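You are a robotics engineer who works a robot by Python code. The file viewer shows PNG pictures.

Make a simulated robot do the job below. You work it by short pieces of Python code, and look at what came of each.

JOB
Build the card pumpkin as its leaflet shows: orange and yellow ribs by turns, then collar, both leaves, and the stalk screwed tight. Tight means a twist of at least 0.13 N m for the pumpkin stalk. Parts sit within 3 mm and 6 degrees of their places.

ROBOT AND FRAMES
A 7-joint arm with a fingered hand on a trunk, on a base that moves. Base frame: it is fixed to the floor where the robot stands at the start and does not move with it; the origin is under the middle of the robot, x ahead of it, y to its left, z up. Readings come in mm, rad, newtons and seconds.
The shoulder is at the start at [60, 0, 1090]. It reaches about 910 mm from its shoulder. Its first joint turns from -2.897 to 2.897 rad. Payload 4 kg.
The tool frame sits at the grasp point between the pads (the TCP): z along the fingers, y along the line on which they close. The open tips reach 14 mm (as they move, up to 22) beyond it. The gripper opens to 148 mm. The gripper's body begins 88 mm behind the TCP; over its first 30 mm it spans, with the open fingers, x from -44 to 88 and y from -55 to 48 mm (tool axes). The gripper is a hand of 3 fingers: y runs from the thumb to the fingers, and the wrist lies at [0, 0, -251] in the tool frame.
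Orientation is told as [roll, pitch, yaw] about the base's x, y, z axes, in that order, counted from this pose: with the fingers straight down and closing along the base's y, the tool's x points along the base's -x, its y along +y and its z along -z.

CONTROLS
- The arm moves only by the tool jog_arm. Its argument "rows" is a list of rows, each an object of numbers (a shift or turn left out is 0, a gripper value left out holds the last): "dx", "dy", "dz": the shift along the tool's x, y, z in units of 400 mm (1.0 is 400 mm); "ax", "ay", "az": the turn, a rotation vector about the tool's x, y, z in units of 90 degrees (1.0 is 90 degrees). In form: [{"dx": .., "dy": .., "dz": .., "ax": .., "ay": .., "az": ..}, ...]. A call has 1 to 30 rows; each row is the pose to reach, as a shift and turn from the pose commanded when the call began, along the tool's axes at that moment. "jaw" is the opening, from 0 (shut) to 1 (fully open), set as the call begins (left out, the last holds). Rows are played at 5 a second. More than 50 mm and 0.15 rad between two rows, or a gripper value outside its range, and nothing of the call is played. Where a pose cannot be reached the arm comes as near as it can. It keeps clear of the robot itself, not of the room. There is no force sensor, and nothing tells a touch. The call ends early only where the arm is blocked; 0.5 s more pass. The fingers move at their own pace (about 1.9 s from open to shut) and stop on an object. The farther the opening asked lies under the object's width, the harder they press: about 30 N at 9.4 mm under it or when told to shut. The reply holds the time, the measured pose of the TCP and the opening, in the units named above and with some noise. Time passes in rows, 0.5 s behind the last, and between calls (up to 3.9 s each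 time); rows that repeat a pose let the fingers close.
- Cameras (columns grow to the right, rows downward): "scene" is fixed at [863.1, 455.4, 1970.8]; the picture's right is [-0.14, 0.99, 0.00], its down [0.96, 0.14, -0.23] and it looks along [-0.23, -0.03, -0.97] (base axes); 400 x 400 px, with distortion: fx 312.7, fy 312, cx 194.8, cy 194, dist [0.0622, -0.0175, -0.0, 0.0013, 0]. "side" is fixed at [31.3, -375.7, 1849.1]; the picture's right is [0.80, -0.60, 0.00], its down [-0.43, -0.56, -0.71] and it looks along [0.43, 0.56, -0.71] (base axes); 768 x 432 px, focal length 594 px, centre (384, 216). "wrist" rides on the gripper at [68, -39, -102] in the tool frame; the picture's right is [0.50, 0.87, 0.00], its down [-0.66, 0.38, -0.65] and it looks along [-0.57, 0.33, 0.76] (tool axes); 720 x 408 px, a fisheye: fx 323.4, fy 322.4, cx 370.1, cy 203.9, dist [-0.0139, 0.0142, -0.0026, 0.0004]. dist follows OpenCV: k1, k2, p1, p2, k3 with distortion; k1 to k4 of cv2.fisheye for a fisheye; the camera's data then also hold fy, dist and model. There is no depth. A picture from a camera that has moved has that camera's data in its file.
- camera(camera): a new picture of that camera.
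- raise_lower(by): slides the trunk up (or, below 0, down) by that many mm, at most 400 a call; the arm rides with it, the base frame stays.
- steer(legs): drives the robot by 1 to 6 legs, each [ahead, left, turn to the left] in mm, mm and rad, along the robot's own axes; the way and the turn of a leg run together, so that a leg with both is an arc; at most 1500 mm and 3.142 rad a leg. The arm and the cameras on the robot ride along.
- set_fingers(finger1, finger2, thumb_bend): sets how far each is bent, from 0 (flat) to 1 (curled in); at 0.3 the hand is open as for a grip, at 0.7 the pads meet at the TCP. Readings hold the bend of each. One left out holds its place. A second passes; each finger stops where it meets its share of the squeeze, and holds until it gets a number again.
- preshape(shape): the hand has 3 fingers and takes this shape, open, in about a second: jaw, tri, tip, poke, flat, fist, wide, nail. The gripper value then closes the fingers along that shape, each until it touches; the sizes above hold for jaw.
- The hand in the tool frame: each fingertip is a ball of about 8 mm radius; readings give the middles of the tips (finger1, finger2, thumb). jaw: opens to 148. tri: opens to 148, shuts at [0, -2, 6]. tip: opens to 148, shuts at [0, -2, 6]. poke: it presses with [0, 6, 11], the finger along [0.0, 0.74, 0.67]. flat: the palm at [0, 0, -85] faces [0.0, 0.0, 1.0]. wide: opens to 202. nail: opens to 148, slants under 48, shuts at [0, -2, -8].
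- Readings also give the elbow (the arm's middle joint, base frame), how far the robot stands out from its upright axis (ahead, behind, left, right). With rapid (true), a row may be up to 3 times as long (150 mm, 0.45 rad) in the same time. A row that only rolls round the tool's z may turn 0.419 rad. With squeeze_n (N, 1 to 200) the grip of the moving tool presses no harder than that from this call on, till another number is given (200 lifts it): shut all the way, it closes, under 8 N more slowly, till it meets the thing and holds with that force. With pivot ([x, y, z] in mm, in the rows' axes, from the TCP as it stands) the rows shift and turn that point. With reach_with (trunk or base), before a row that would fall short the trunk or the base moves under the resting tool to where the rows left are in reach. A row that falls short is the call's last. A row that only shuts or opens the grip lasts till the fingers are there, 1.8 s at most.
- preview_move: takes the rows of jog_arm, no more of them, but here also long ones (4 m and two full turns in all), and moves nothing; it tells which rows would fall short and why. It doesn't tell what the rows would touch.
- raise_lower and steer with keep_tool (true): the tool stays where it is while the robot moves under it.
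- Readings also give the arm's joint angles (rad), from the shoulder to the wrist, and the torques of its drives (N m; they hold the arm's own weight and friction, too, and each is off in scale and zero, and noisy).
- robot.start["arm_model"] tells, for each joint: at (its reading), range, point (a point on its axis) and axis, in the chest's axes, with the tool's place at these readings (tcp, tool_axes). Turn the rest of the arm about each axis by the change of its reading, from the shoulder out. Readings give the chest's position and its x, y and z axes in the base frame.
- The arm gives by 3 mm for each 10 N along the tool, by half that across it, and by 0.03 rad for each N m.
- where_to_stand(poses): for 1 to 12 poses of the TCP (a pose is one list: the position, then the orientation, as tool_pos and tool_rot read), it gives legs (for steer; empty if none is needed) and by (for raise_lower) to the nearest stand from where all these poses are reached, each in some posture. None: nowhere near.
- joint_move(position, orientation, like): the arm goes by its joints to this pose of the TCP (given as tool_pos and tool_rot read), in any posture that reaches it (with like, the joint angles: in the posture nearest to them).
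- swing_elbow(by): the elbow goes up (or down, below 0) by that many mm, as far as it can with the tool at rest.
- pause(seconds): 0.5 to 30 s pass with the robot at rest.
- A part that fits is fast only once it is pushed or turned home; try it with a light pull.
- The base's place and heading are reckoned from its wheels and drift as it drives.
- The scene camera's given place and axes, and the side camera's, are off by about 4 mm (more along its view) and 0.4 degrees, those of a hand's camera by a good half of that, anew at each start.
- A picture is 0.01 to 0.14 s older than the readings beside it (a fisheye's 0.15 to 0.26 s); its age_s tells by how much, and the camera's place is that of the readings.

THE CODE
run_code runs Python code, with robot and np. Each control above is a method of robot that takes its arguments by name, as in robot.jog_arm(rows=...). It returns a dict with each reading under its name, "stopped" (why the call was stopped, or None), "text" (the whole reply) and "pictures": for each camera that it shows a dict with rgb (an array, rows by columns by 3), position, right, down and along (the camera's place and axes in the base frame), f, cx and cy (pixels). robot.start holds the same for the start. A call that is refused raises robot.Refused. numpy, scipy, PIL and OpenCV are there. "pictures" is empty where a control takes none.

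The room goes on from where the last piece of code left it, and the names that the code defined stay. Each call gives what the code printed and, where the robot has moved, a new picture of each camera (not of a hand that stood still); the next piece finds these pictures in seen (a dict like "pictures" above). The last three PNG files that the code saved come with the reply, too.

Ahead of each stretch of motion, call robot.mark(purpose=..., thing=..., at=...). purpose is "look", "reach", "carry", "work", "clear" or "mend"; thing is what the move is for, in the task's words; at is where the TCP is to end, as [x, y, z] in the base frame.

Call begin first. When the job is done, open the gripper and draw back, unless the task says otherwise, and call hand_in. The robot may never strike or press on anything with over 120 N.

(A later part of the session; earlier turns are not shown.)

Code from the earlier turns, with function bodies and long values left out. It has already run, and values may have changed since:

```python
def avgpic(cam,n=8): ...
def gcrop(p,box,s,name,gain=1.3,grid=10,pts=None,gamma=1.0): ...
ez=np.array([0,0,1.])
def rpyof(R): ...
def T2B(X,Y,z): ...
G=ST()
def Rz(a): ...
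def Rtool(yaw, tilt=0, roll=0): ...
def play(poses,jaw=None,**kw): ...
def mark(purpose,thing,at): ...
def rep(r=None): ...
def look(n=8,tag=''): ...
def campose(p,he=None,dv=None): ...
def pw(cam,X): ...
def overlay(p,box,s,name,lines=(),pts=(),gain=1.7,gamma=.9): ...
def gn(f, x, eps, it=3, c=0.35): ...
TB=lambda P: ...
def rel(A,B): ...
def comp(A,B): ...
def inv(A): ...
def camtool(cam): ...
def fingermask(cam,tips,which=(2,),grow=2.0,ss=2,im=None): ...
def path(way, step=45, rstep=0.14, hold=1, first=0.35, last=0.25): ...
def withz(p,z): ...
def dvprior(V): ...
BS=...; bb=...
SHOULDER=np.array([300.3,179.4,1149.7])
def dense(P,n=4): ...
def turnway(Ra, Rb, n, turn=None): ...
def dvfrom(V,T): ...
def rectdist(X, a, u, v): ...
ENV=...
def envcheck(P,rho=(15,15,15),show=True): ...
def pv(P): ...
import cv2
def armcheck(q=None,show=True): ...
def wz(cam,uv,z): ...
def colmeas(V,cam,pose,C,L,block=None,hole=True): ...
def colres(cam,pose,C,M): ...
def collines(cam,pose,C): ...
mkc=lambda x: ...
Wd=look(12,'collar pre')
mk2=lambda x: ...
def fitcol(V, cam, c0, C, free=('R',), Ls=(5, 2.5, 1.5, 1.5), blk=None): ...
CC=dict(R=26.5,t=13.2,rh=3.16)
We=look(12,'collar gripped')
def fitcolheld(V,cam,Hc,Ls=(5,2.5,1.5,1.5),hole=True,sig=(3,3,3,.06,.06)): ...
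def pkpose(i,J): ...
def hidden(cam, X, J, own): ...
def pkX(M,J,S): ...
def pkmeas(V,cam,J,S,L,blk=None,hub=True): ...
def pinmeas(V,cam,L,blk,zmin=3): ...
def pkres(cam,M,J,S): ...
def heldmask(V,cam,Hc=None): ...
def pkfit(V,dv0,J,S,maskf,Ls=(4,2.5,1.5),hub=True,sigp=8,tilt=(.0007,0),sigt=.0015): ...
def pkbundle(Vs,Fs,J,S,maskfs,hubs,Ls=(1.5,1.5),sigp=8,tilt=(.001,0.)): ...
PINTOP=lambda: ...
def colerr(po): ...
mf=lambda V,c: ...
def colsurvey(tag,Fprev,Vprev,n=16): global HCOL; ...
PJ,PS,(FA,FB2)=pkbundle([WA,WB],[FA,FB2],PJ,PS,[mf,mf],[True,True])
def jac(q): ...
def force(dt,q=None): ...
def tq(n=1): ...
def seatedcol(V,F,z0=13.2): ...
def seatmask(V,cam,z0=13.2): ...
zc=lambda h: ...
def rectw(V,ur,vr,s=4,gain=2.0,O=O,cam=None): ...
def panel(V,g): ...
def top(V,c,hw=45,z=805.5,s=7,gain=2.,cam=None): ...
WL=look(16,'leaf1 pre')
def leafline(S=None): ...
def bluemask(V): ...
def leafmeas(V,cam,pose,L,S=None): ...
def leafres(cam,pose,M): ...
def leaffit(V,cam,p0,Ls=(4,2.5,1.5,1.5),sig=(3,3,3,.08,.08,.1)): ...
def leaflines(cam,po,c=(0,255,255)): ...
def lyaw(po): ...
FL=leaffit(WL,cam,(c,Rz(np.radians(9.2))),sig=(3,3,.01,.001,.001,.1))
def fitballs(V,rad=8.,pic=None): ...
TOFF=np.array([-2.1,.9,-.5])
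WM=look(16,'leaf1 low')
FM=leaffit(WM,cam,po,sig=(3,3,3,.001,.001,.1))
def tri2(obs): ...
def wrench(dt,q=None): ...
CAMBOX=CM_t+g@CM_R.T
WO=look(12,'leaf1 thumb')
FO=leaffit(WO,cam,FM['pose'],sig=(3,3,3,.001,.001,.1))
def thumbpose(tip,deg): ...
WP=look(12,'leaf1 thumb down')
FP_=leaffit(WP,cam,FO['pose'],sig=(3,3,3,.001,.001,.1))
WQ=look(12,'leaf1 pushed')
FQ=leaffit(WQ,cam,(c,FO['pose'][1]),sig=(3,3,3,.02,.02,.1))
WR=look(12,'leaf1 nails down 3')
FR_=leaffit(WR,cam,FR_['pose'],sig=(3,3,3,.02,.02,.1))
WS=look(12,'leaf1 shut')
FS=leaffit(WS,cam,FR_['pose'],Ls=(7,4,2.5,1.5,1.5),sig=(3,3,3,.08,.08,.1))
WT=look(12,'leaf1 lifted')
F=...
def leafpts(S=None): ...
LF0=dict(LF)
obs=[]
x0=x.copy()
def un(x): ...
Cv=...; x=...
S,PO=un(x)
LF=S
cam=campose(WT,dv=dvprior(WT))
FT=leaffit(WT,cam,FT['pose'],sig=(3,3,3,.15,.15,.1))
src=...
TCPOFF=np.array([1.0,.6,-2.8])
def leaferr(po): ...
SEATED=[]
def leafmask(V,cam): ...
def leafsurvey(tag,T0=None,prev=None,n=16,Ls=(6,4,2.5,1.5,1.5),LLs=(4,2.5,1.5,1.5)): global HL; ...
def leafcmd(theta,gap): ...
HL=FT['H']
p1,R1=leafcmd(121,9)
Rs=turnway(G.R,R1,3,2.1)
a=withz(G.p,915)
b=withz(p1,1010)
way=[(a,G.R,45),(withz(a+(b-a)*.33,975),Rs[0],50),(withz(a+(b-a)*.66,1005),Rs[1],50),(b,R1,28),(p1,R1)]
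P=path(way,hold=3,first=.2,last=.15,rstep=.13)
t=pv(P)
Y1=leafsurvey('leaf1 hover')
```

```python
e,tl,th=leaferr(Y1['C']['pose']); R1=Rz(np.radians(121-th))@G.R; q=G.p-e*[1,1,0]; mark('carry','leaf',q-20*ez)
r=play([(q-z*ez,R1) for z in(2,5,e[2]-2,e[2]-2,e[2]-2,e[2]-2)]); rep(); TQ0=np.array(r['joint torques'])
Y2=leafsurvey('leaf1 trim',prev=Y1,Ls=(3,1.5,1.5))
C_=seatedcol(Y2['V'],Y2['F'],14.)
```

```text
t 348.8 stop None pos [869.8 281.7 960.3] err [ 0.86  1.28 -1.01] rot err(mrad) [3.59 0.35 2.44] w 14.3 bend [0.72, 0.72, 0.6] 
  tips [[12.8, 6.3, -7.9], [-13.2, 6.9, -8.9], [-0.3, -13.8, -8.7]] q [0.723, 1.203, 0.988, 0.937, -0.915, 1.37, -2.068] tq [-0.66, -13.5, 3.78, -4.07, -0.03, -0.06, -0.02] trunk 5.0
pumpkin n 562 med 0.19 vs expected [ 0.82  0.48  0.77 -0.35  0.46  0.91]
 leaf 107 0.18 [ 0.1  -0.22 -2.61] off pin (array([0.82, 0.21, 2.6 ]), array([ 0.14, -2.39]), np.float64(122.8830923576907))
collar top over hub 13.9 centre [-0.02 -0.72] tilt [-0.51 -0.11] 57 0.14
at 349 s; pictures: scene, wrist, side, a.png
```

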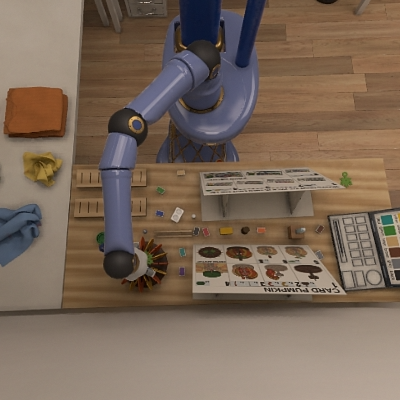

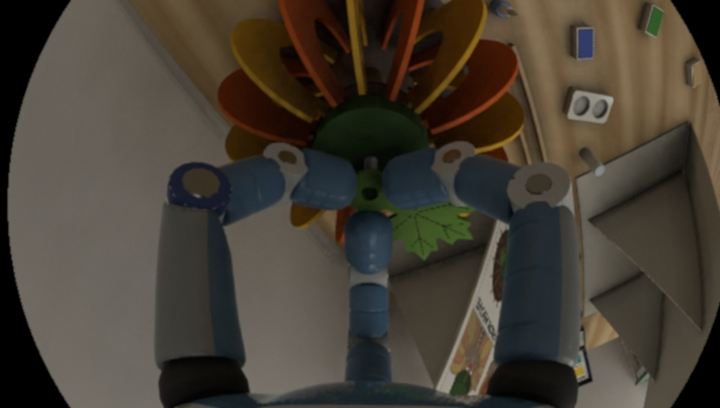

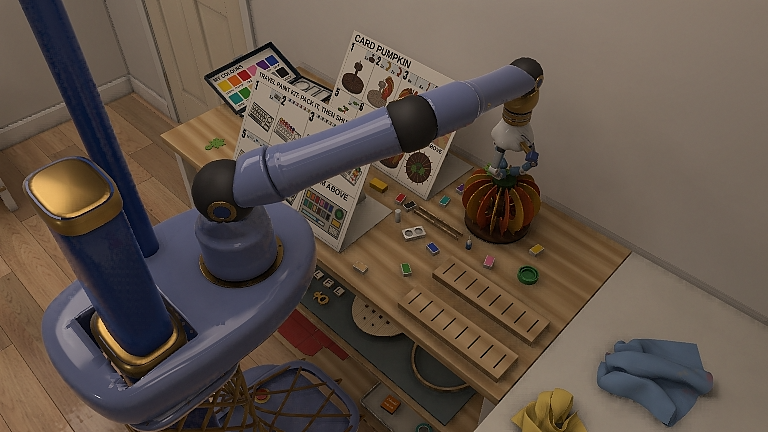

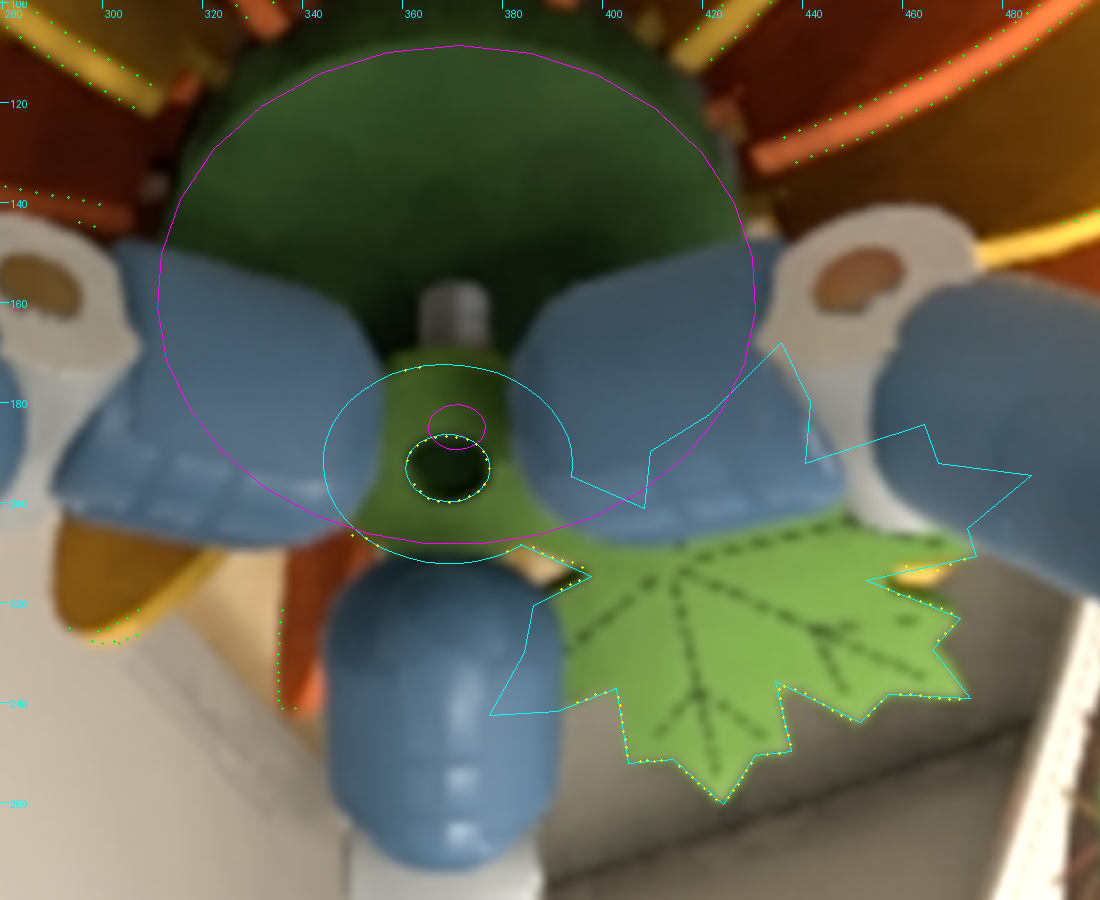

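```python
q=G.p+[-.8,-.35,0]; mark('work','leaf',q-7*ez)
r=play([(q-z*ez,R1) for z in(.5,2,4,6,7,7,7)]); rep(); print(force(np.array(r['joint torques'])-TQ0))
Y3=leafsurvey('leaf1 on pin',prev=Y2,Ls=(3,1.5,1.5),LLs=(6,4,2.5,1.5,1.5))
```

```text
t 350.4 stop None pos [868.9 281.6 952.5] err [ 0.76  1.53 -1.81] rot err(mrad) [3.59 0.35 2.44] w 14.8 bend [0.72, 0.72, 0.6] 
  tips [[15.0, 6.1, -8.7], [-13.2, 6.9, -8.9], [-0.3, -13.8, -8.7]] q [0.724, 1.21, 0.983, 0.948, -0.918, 1.354, -2.063] tq [-1.27, -13.36, 4.73, -3.24, 0.59, -0.4, 0.08] trunk 5.0
(array([-0.58, -2.  ,  0.18]), array([ 0.67, -0.08,  0.16,  0.39,  0.17, -0.1 ,  0.1 ]))
pumpkin n 529 med 0.19 vs expected [-0.05 -0.19 -0.25  1.46 -0.69  0.1 ]
 leaf 78 0.14 [ 0.07 -0.54 -2.58] off pin (array([ 0.21, -0.41, -4.55]), array([ 1.49, -2.74]), np.float64(123.52808478524192))
at 350 s; pictures: scene, wrist, side, a.png
```

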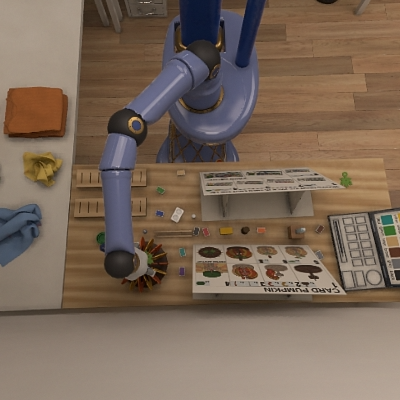

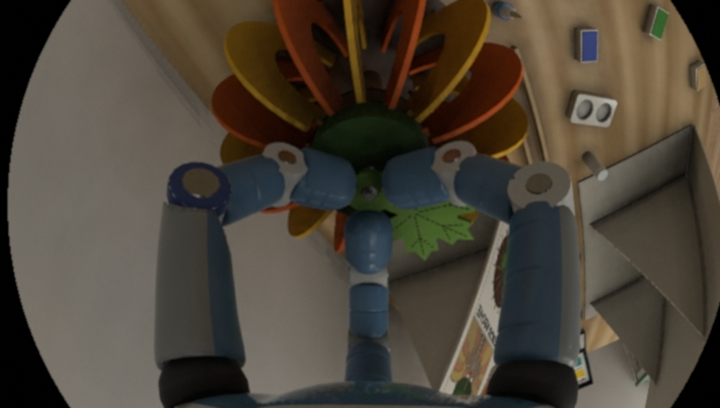

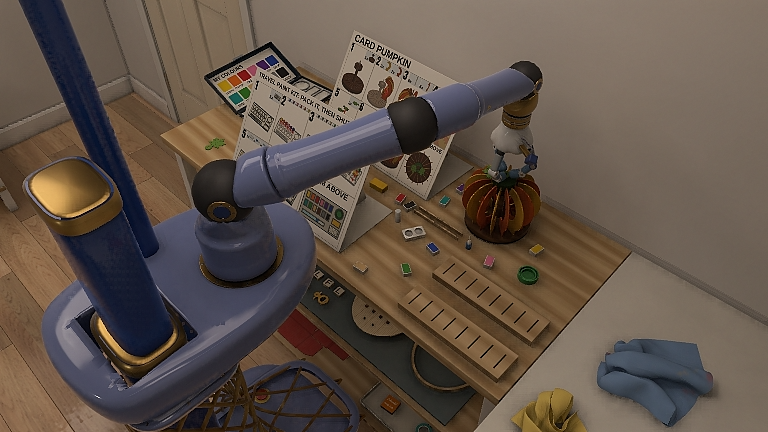

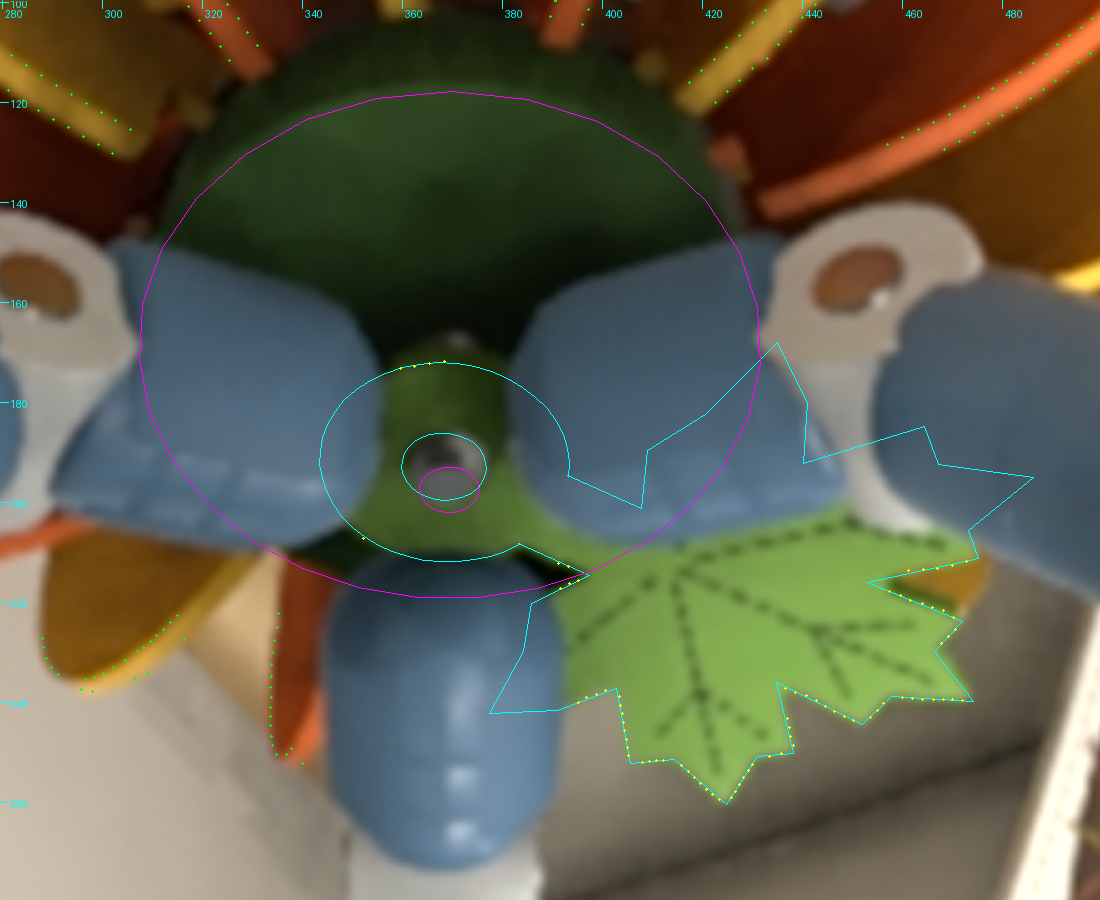

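```python
q=G.p+[-.15,-.5,0]; R2=Rz(np.radians(-1.5))@R1; mark('work','leaf',q-10*ez)
r=play([(q-z*ez,R2) for z in(1.5,4.5,7.5,9.3,10,10,10)]); rep(); print(force(np.array(r['joint torques'])-TQ0))
mark('clear','leaf',G.p+40*ez); r=play([(G.p,R2)]*3,jaw=0.19); rep(); print(force(np.array(r['joint torques'])-TQ0))
HL=(HL[0]+[0,0,1.],HL[1]); Y4=leafsurvey('leaf1 released',prev=Y3,Ls=(4,2.5,1.5,1.5),LLs=(7,4,2.5,1.5,1.5))
```

```text
t 351.9 stop None pos [869.6 281.8 942. ] err [ 1.61  2.23 -2.31] rot err(mrad) [4.39 0.87 3.62] w 14.7 bend [0.72, 0.72, 0.6] 
  tips [[13.5, 5.7, -9.1], [-13.4, 7.0, -7.8], [-0.3, -13.8, -8.7]] q [0.723, 1.22, 0.97, 0.955, -0.918, 1.335, -2.035] tq [-1.41, -13.85, 4.63, -3.11, 0.57, -0.64, 0.06] trunk 5.0
(array([-1.41, -2.04,  0.29]), array([ 0.65, -0.5 , -0.05,  0.67,  0.18, -0.13,  0.08]))
t 353.8 stop None pos [869.7 282.4 942.7] err [ 1.71  2.83 -1.61] rot err(mrad) [4.39 0.87 3.62] w 28.0 bend [0.68, 0.68, 0.56] 
  tips [[18.5, 9.2, -8.4], [-18.5, 10.8, -8.0], [-0.3, -22.1, -7.9]] q [0.723, 1.222, 0.97, 0.951, -0.918, 1.335, -2.037] tq [-0.34, -13.44, 4.2, -3.66, 0.36, 0.19, 0.02] trunk 5.0
(array([ 1.42, -0.69, -0.77]), array([ 0.58,  0.17,  0.2 ,  0.07,  0.16, -0.07,  0.04]))
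pumpkin n 519 med 0.23 vs expected [ 0.68  0.92 -0.25  0.37 -0.82  0.68]
 leaf 109 0.15 [ 1.23  0.07 -2.21] off pin (array([ -0.5 ,  -0.28, -15.12]), array([ 0.13, -0.6 ]), np.float64(119.05512699588402))
at 354 s; pictures: scene, wrist, side, a.png
```

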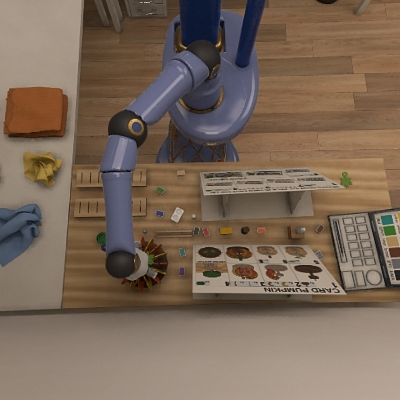

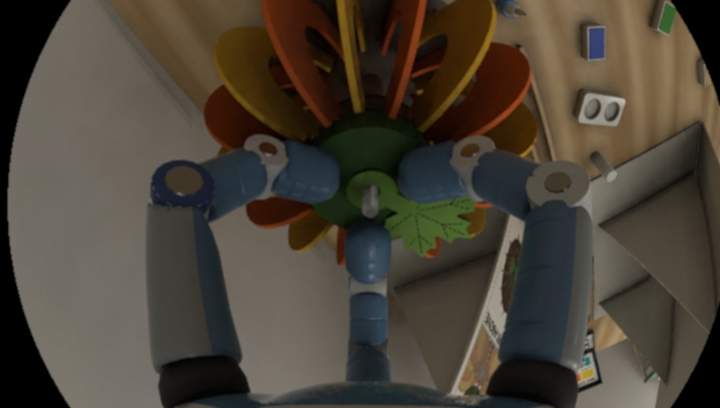

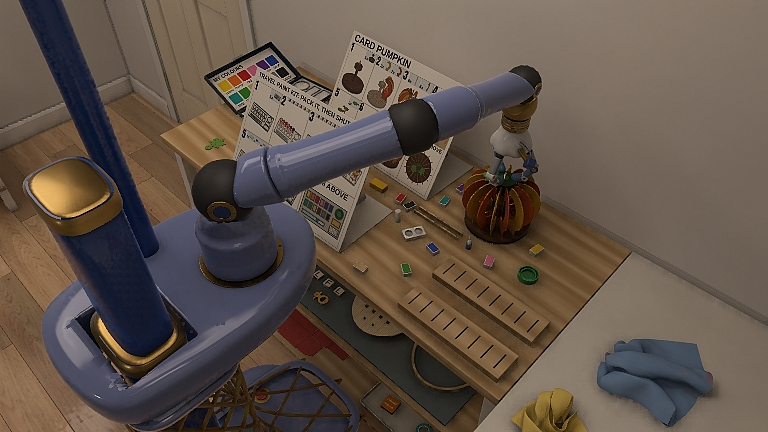

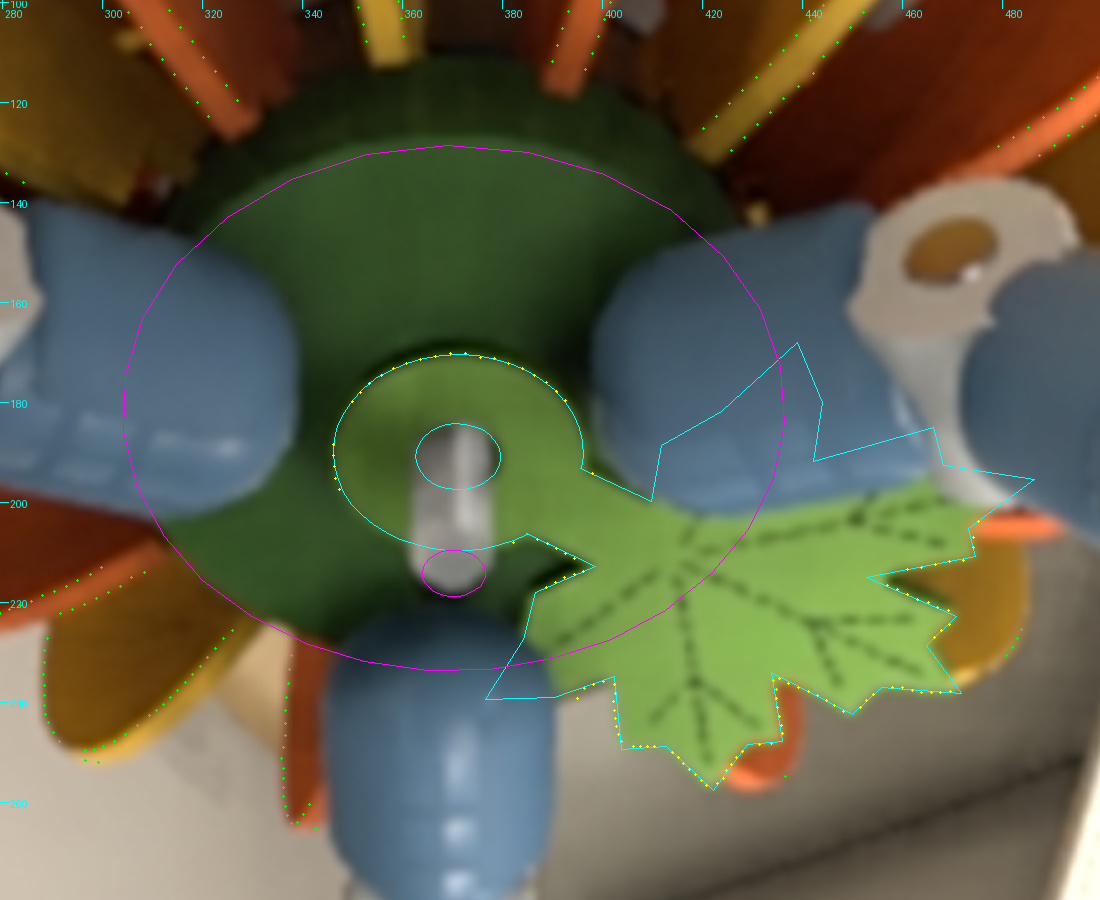

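```python
L1=Y4['C']['pose']; SEATED=[L1]; HL=None
LEAF2=T2B(568,907.4,803.5); Rl=Rtool(np.radians(-81.1),0)
mark('clear','leaf',withz(G.p,985))
Rs=turnway(G.R,Rl,4,-2.1); pre=withz(LEAF2,820)-Rl[:,1]*.5-np.array([-1.5,1.5,0])
way=[(withz(G.p,985),G.R,15),(T2B(850,250,1075),Rs[0],60),(T2B(760,480,1110),Rs[1],80),(T2B(660,720,1112),Rs[2],60),(T2B(575,895,1060),Rl,70),(pre,Rl)]
P=path(way,hold=3,first=.07,last=.18); envcheck(P,(35,35,35)); t=pv(P); print(len(P),t[:60],max(np.linalg.norm(p-251*R[:,2]-SHOULDER) for p,R in P)); assert t.startswith('every') and envcheck(P,(35,35,35),False)>15
mark('reach','second leaf',LEAF2); r=play(P); rep(); armcheck()
WU=look(12,'leaf2 pre'); cam=campose(WU,dv=dvprior(WU)); FU=leaffit(WU,cam,(LEAF2,Rz(np.radians(8.9))),Ls=(10,6,3,1.5,1.5),sig=(4,4,3,.003,.003,.1)); print(FU['pose'][0],np.degrees(lyaw(FU['pose'])),FU['n'],FU['med'],'in tool',FU['H'][0]-TOFF)
overlay(WU,(290,100,490,260),5,'a.png',leaflines(cam,FU['pose']),[(FU['M']['m'],(255,255,0))])
D9=avgpic('side',16); gcrop(D9,(470,150,540,210),13,'b.png',gain=1.7); S9=avgpic('scene',16); gcrop(S9,(112,236,168,292),14,'c.png',gain=1.7)
```

```text
room {'pumpkin leaflet': 85, 'paint leaflet': 24, 'wall': 108}
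32 every row is in reach
fingertips at the last pose, as now be 621.0398899433544
t 360.7 stop None pos [428.9 982.5 821.1] err [1.97 1.94 1.1 ] rot err(mrad) [ 0.47 -2.96  2.46] w 27.8 bend [0.67, 0.67, 0.56] 
  tips [[18.7, 10.7, -8.4], [-19.4, 12.1, -8.0], [-0.3, -22.1, -7.9]] q [-0.888, 1.278, 0.553, 0.998, -0.637, 1.014, 1.435] tq [-0.06, -14.1, 2.88, -4.71, 0.06, -0.07, 0.04] trunk 5.0
arm room {'pumpkin leaflet': 349, 'paint leaflet': 119, 'wall': 447} elbow [ 511.  622. 1216.]
[424.32 983.07 804.17] 9.081123593883989 144 0.11954951426632093 in tool [ 0.95 -3.23 17.08]
at 361 s; pictures: scene, wrist, side, a.png, b.png, c.png
```

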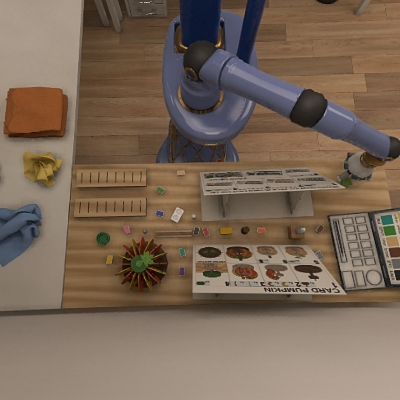

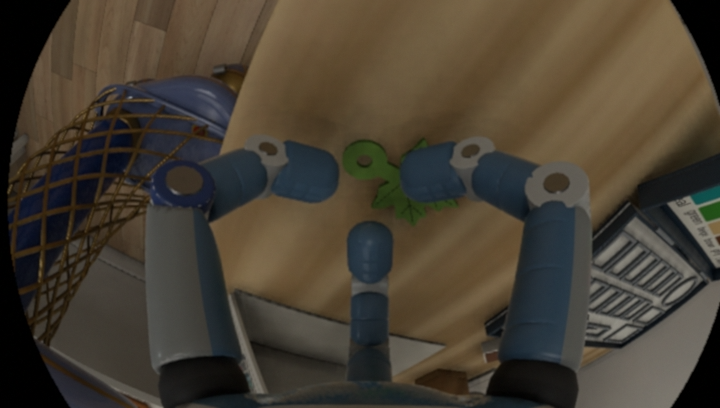

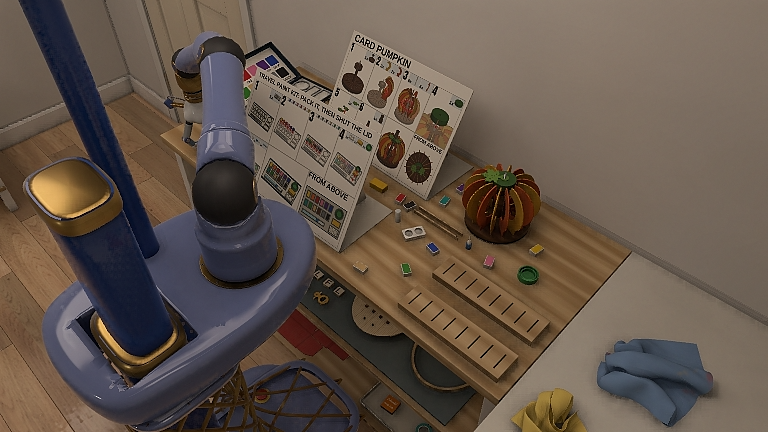

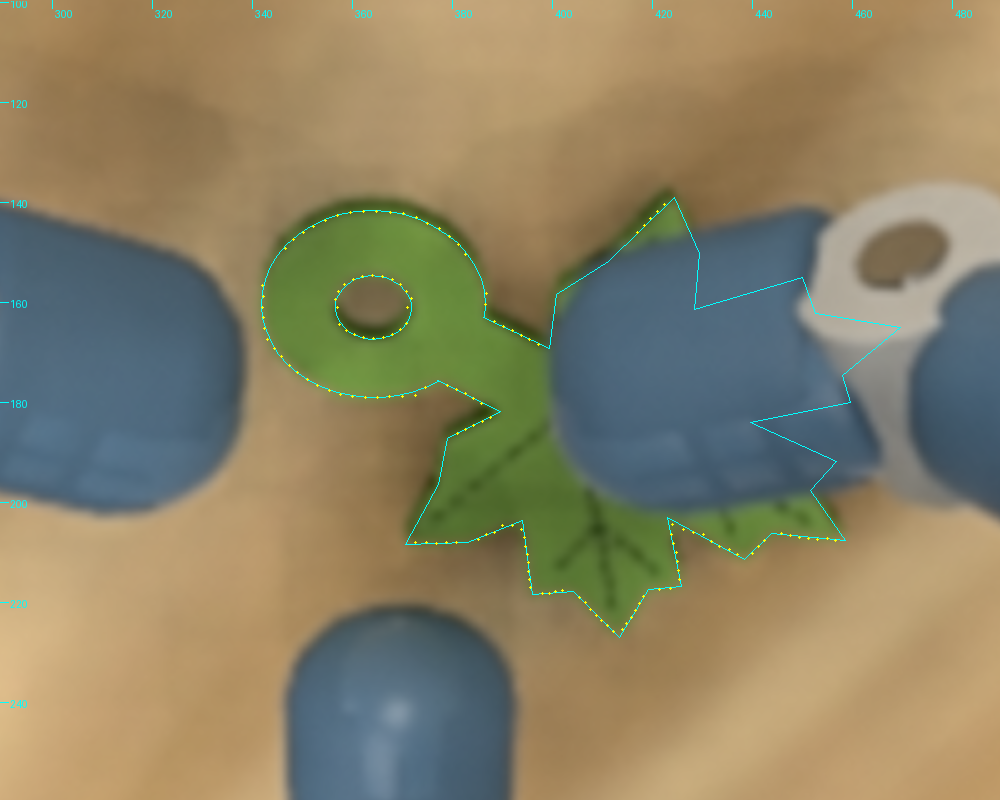

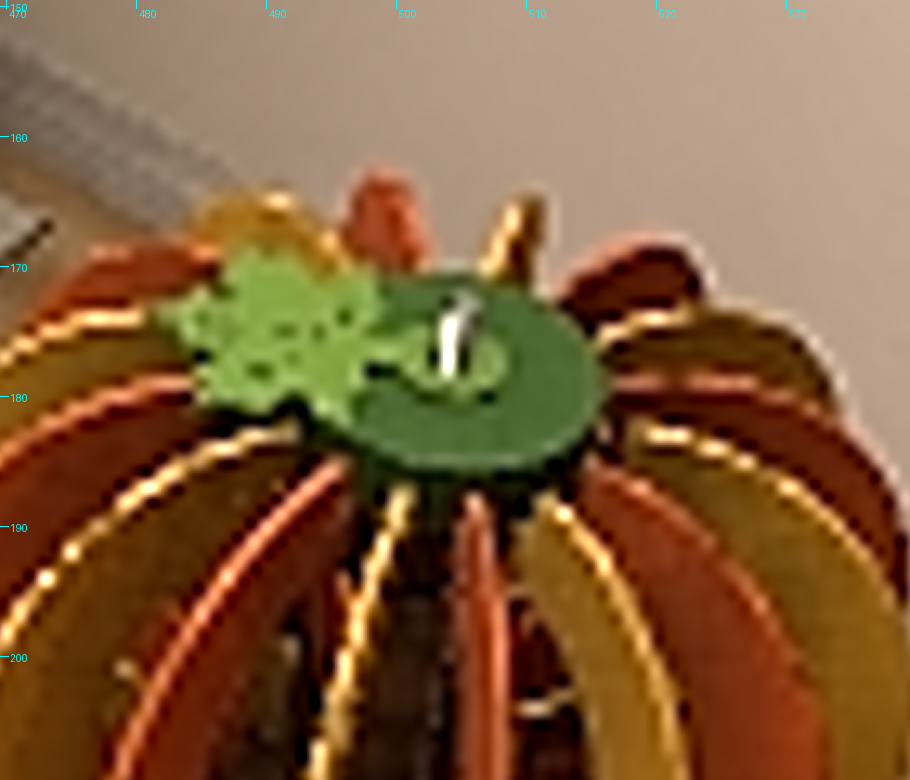

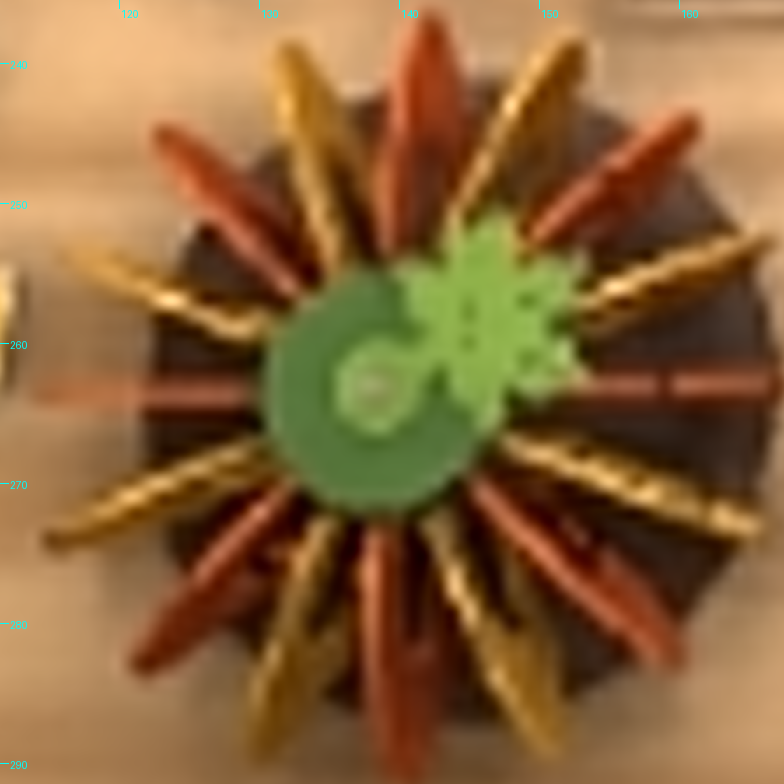

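```python
TQ0=np.array(r['joint torques']); h=FU['H'][0]-TOFF; q=G.p+Rl@np.array([h[0]+.6,h[1]-1.6,0]); D=h[2]+3.56+2.0; mark('reach','second leaf',q-D*ez)
r=play([(q-z*ez,Rl) for z in(4,10,16,D-3,D-1,D,D,D)]); rep(); print(force(np.array(r['joint torques'])-TQ0))
WV=look(12,'leaf2 nails down'); cam=campose(WV,dv=dvprior(WV)); FV=leaffit(WV,cam,(FU['pose'][0]-2*ez,FU['pose'][1]),Ls=(7,4,2.5,1.5,1.5),sig=(3,3,3,.02,.02,.1)); print(FV['n'],FV['med'],'in tool',FV['H'][0]-TOFF)
overlay(WV,(290,110,490,270),5,'a.png',leaflines(cam,FV['pose']),[(FV['M']['m'],(255,255,0))])
```

```text
t 362.4 stop None pos [422.8 983.9 800. ] err [0.88 2.56 2.64] rot err(mrad) [ 2.44 -2.65  2.46] w 28.8 bend [0.68, 0.68, 0.56] 
  tips [[18.3, 11.5, -8.7], [-19.6, 10.9, -8.3], [0.1, -21.3, -9.6]] q [-0.909, 1.319, 0.539, 0.972, -0.641, 0.991, 1.442] tq [-0.36, -11.11, 2.24, -3.46, 0.17, -0.18, -0.02] trunk 5.0
(array([ 0.35, -0.4 ,  5.31]), array([-0.03, -0.1 , -0.13,  0.02,  0.03, -0.01, -0.06]))
159 0.11616253381612626 in tool [-1.26  2.27 -3.65]
at 362 s; pictures: scene, wrist, side, a.png
```

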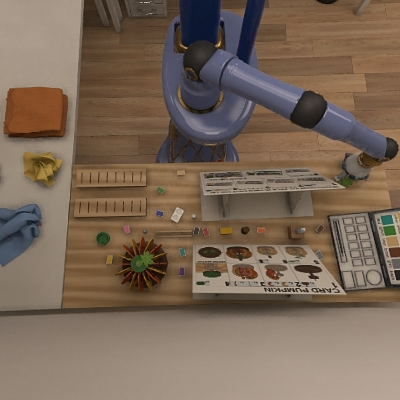

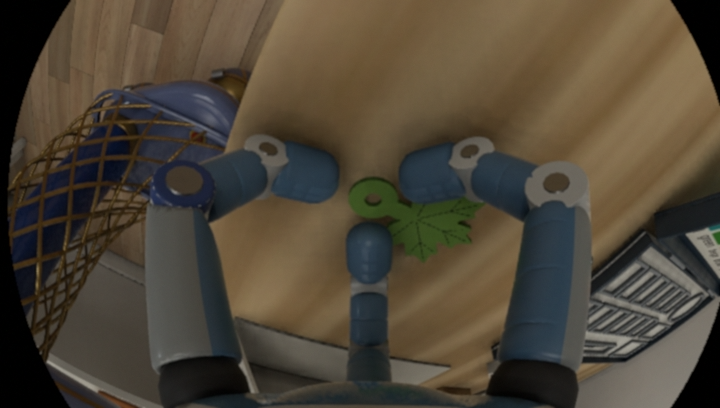

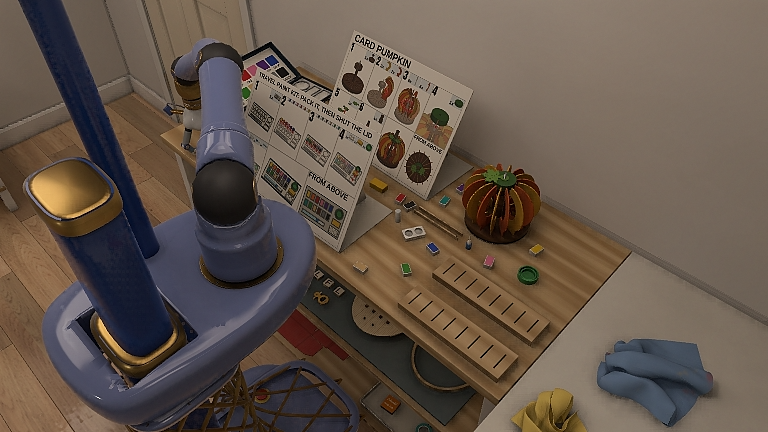

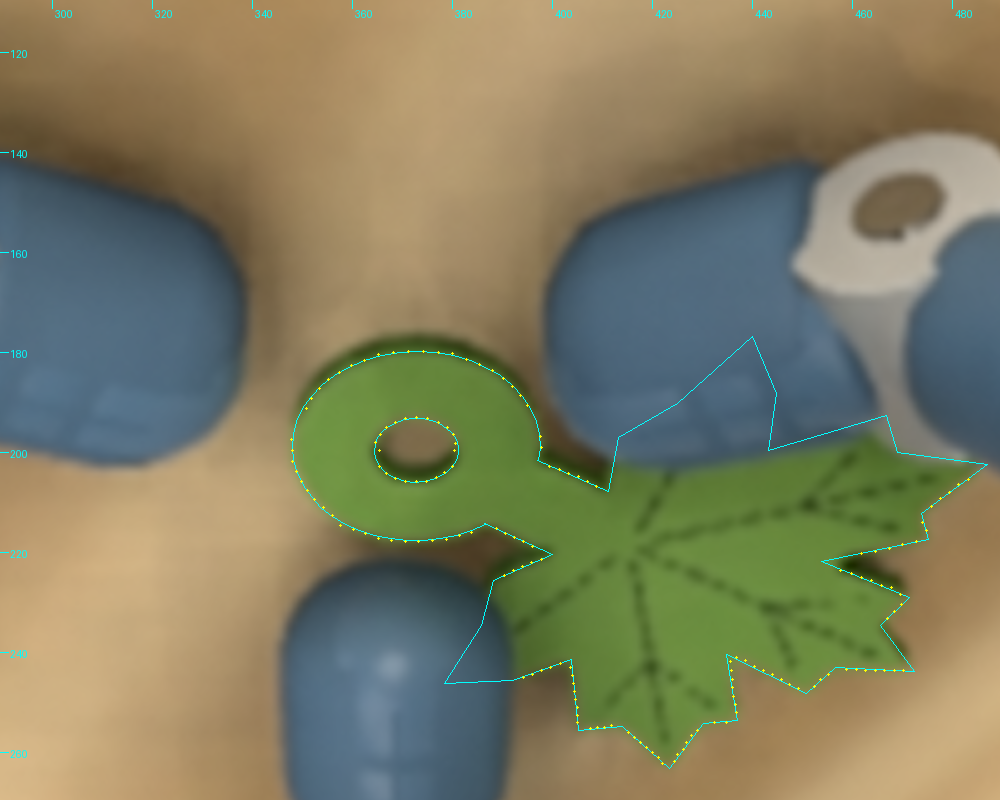

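```python
mark('reach','second leaf',G.p); r=play([(G.p,Rl)],jaw=0.0,squeeze_n=5); rep()
q=G.p.copy(); mark('carry','second leaf',T2B(902,146,945))
r=play([(q+z*ez,Rl) for z in(0,2,6,14,22,30,33,33)]); rep()
WT2=look(12,'leaf2 lifted'); cam=campose(WT2,dv=dvprior(WT2)); FT2=leaffit(WT2,cam,comp(camtool(cam),FT['H']),Ls=(7,4,2.5,1.5,1.5),sig=(3,3,3,.15,.15,.1)); print(FT2['pose'][0],np.degrees(lyaw(FT2['pose'])),FT2['n'],FT2['med'],'in tool',FT2['H'][0]-TOFF,'tilt',np.degrees(FT2['pose'][1][:2,2]))
overlay(WT2,(290,110,490,270),5,'a.png',leaflines(cam,FT2['pose']),[(FT2['M']['m'],(255,255,0))])
```

```text
t 363.1 stop None pos [422.6 984.1 800. ] err [0.68 2.76 2.64] rot err(mrad) [ 2.44 -2.65  2.46] w 18.3 bend [0.71, 0.71, 0.59] 
  tips [[13.9, 7.5, -8.0], [-13.9, 7.9, -8.4], [0.3, -16.2, -8.6]] q [-0.909, 1.319, 0.539, 0.972, -0.641, 0.991, 1.442] tq [-0.14, -11.43, 1.81, -3.02, 0.12, -0.16, 0.05] trunk 5.0
t 365.0 stop None pos [422.5 984.5 829.2] err [ 0.58  3.16 -1.16] rot err(mrad) [ 0.47 -2.96  2.46] w 14.6 bend [0.71, 0.71, 0.6] 
  tips [[14.9, 7.0, -8.5], [-13.7, 7.2, -8.3], [-0.2, -13.5, -8.8]] q [-0.888, 1.267, 0.579, 1.007, -0.66, 1.028, 1.457] tq [-0.21, -13.78, 2.69, -4.71, 0.09, 0.02, 0.01] trunk 5.0
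[422.22 984.36 833.91] 8.492535594637825 107 0.1494557145988535 in tool [ 0.38  0.86 -3.  ] tilt [1.77 2.82]
at 365 s; pictures: scene, wrist, side, a.png
```

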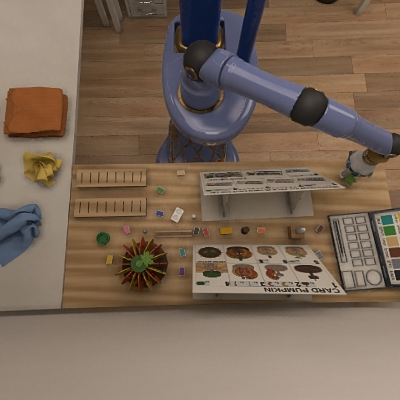

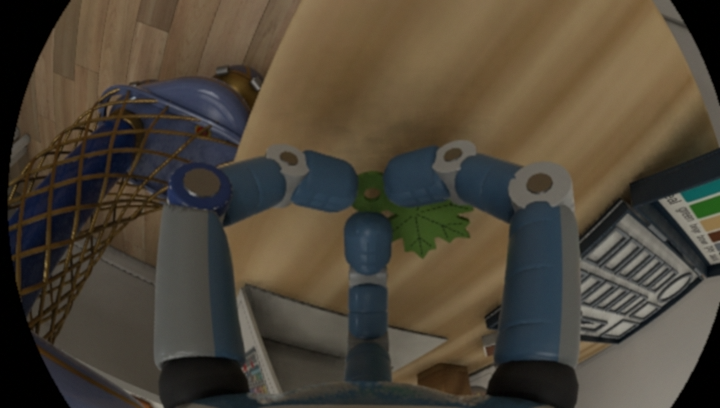

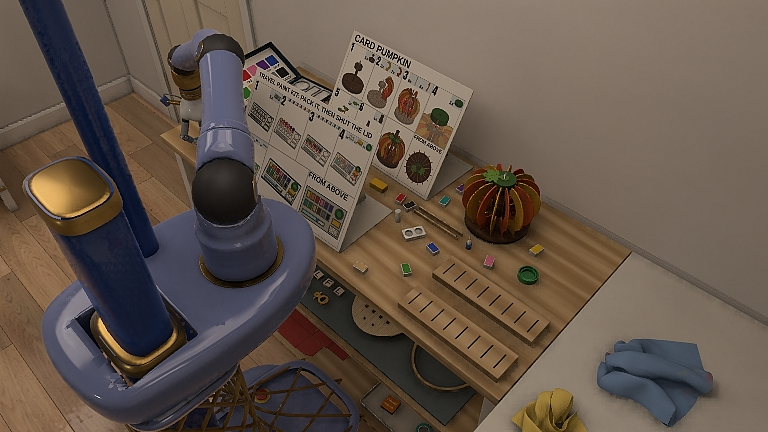

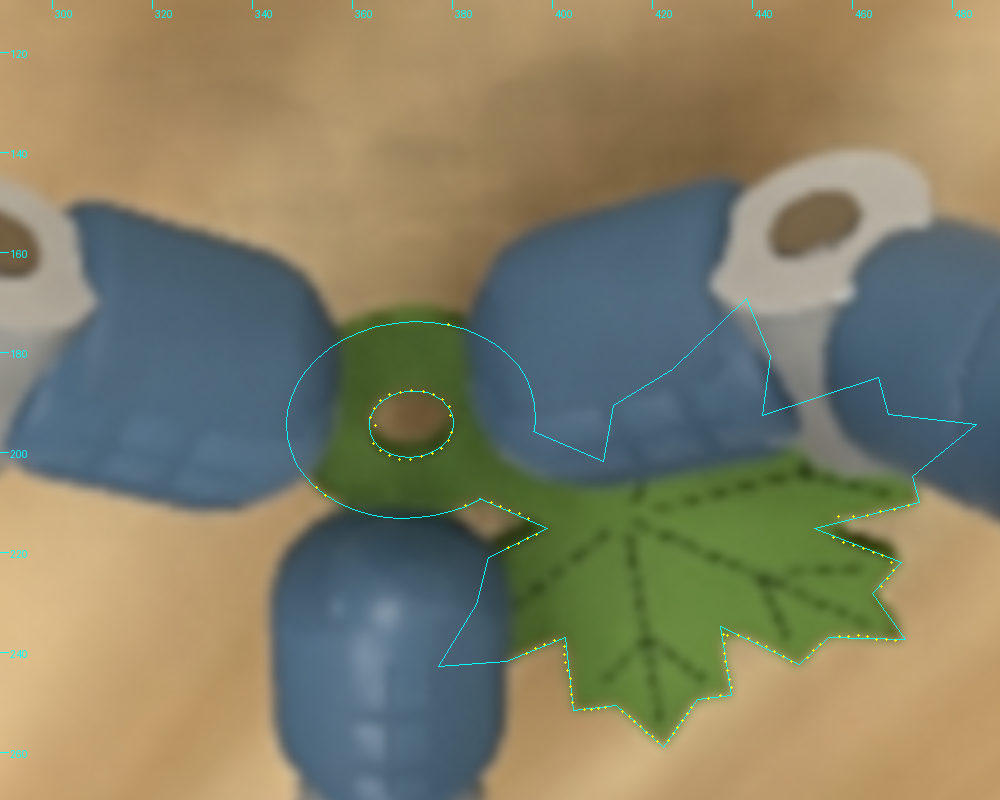

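```python
TCPOFF=np.array([1.2,.2,-2.3]); HL=FT2['H']; p1,R1=leafcmd(-104,8); print(p1,rpyof(R1))
Rs=turnway(G.R,R1,4,-1.8)
way=[(T2B(572,903,1050),G.R,70),(T2B(660,720,1115),Rs[0],60),(T2B(760,480,1112),Rs[1],80),(T2B(860,240,1070),Rs[2],60),(withz(p1,1015),R1,30),(p1,R1)]
P=path(way,hold=3,first=.2,last=.15); w=envcheck(P,(30,30,30)); t=pv(P); print(len(P),t[:60],max(np.linalg.norm(p-251*R[:,2]-SHOULDER) for p,R in P)); assert t.startswith('every') and w>15
mark('carry','second leaf',p1-20*ez); r=play(P); rep(); armcheck(); TQ0=np.array(r['joint torques'])
Y5=leafsurvey('leaf2 hover')
```

```text
[868.42 280.04 967.14] [0.   0.   3.05]
room {'pumpkin leaflet': 92, 'paint leaflet': 26, 'wall': 54}
31 every row is in reach
fingertips at the last pose, as now be 624.5964749368399
t 371.5 stop None pos [870.7 283.4 966.7] err [ 2.28  3.36 -0.44] rot err(mrad) [1.26 2.9  0.11] w 14.5 bend [0.72, 0.72, 0.6] 
  tips [[12.8, 7.5, -8.6], [-12.9, 7.3, -9.0], [0.2, -13.9, -7.6]] q [0.408, 1.007, 0.157, 0.937, -0.141, 1.206, 1.541] tq [-0.11, -13.84, 0.55, -5.83, 0.03, -0.13, 0.04] trunk 5.0
arm room {'pumpkin leaflet': 194, 'paint leaflet': 192, 'wall': 115} elbow [ 601.  238. 1298.]
pumpkin n 556 med 0.23 vs expected [ 1.46  1.32  2.3   3.56 -2.25 -1.27]
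 leaf 108 0.18 [ 0.22  0.33 -2.6 ] off pin (array([1.56, 2.25, 9.62]), array([-0.66,  1.49]), np.float64(-103.0134087180698))
at 372 s; pictures: scene, wrist, side, a.png
```

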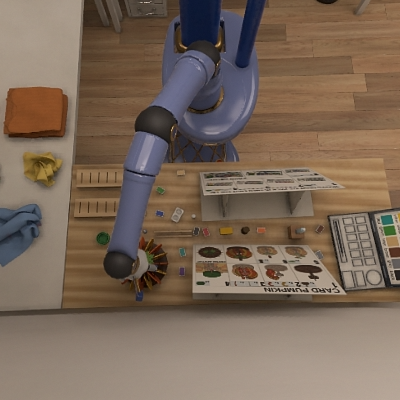

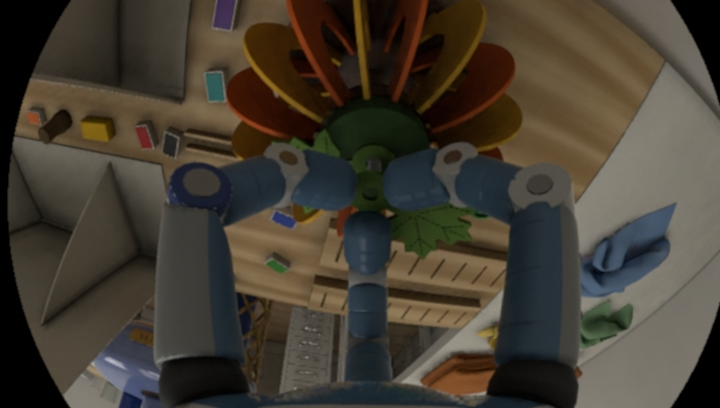

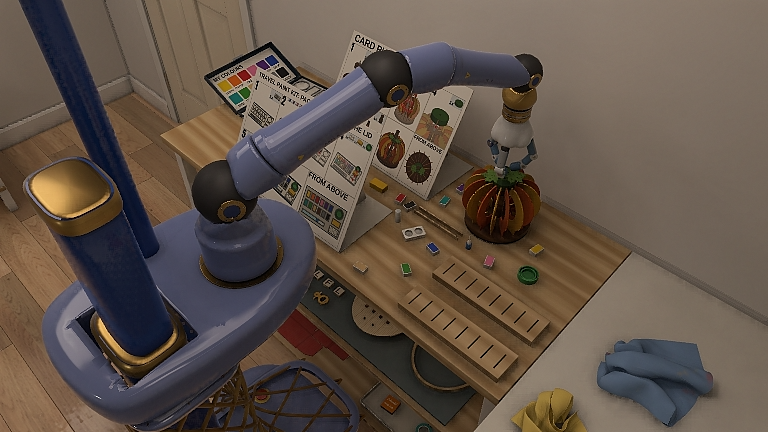

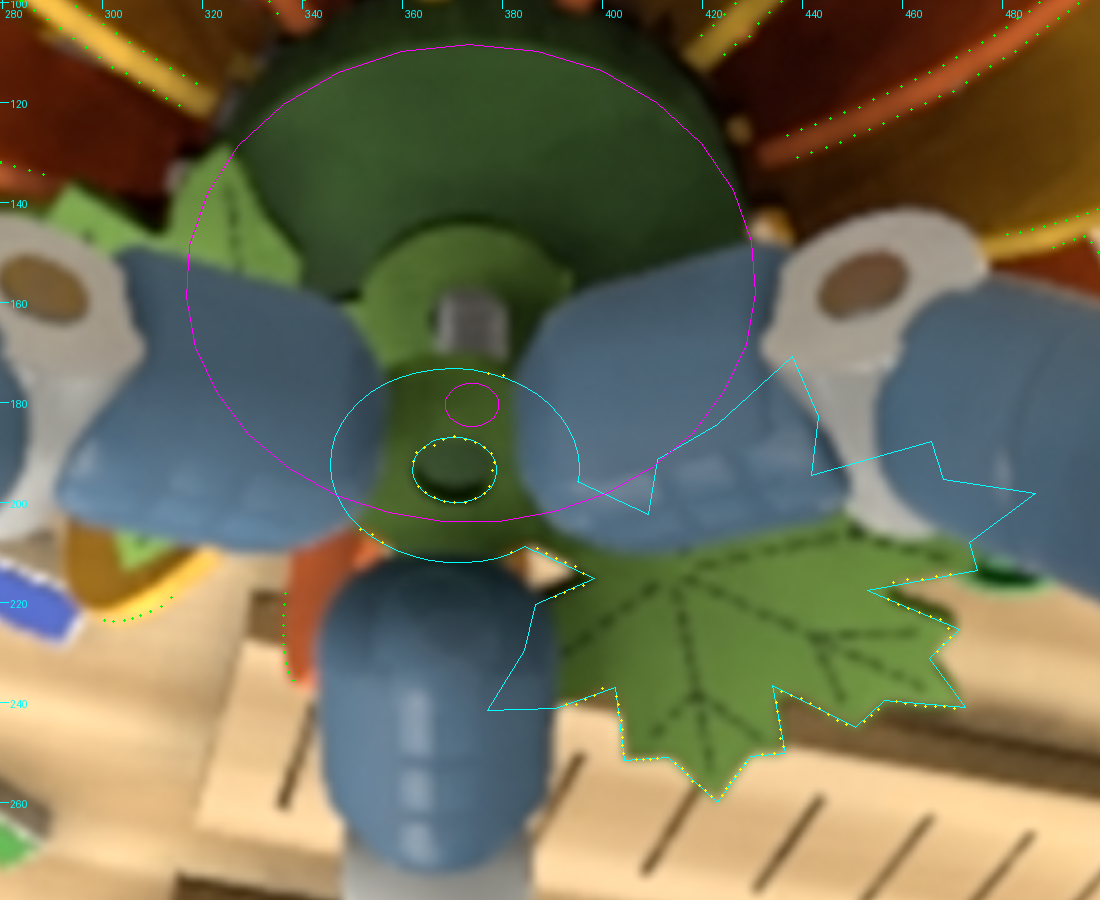

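```python
BIAS=np.array([.5,.25,0]); e,tl,th=leaferr(Y5['C']['pose']); R1=Rz(np.radians(-104.5-th))@G.R; q=G.p-(e-BIAS)*[1,1,0]; mark('carry','second leaf',q-20*ez)
r=play([(q-z*ez,R1) for z in(2,5,e[2]-2,e[2]-2,e[2]-2,e[2]-2)]); rep(); TQ0=np.array(r['joint torques'])
Y6=leafsurvey('leaf2 trim',prev=Y5,Ls=(3,1.5,1.5))
```

```text
t 372.8 stop None pos [867.7 280.9 958.9] err [ 0.34  2.86 -0.61] rot err(mrad) [1.44 3.86 2.05] w 14.4 bend [0.71, 0.72, 0.6] 
  tips [[14.1, 7.2, -8.1], [-12.9, 7.3, -9.0], [0.2, -13.9, -7.6]] q [0.408, 1.016, 0.15, 0.946, -0.136, 1.19, 1.56] tq [0.06, -14.09, 0.57, -5.75, 0.08, -0.05, 0.05] trunk 5.0
pumpkin n 536 med 0.22 vs expected [ 0.8   0.59 -0.75 -0.97  1.05  2.33]
 leaf 93 0.15 [ 0.59  0.13 -2.63] off pin (array([1.69, 0.67, 1.39]), array([-0.38,  1.  ]), np.float64(-102.45231614958907))
at 373 s; pictures: scene, wrist, side, a.png
```

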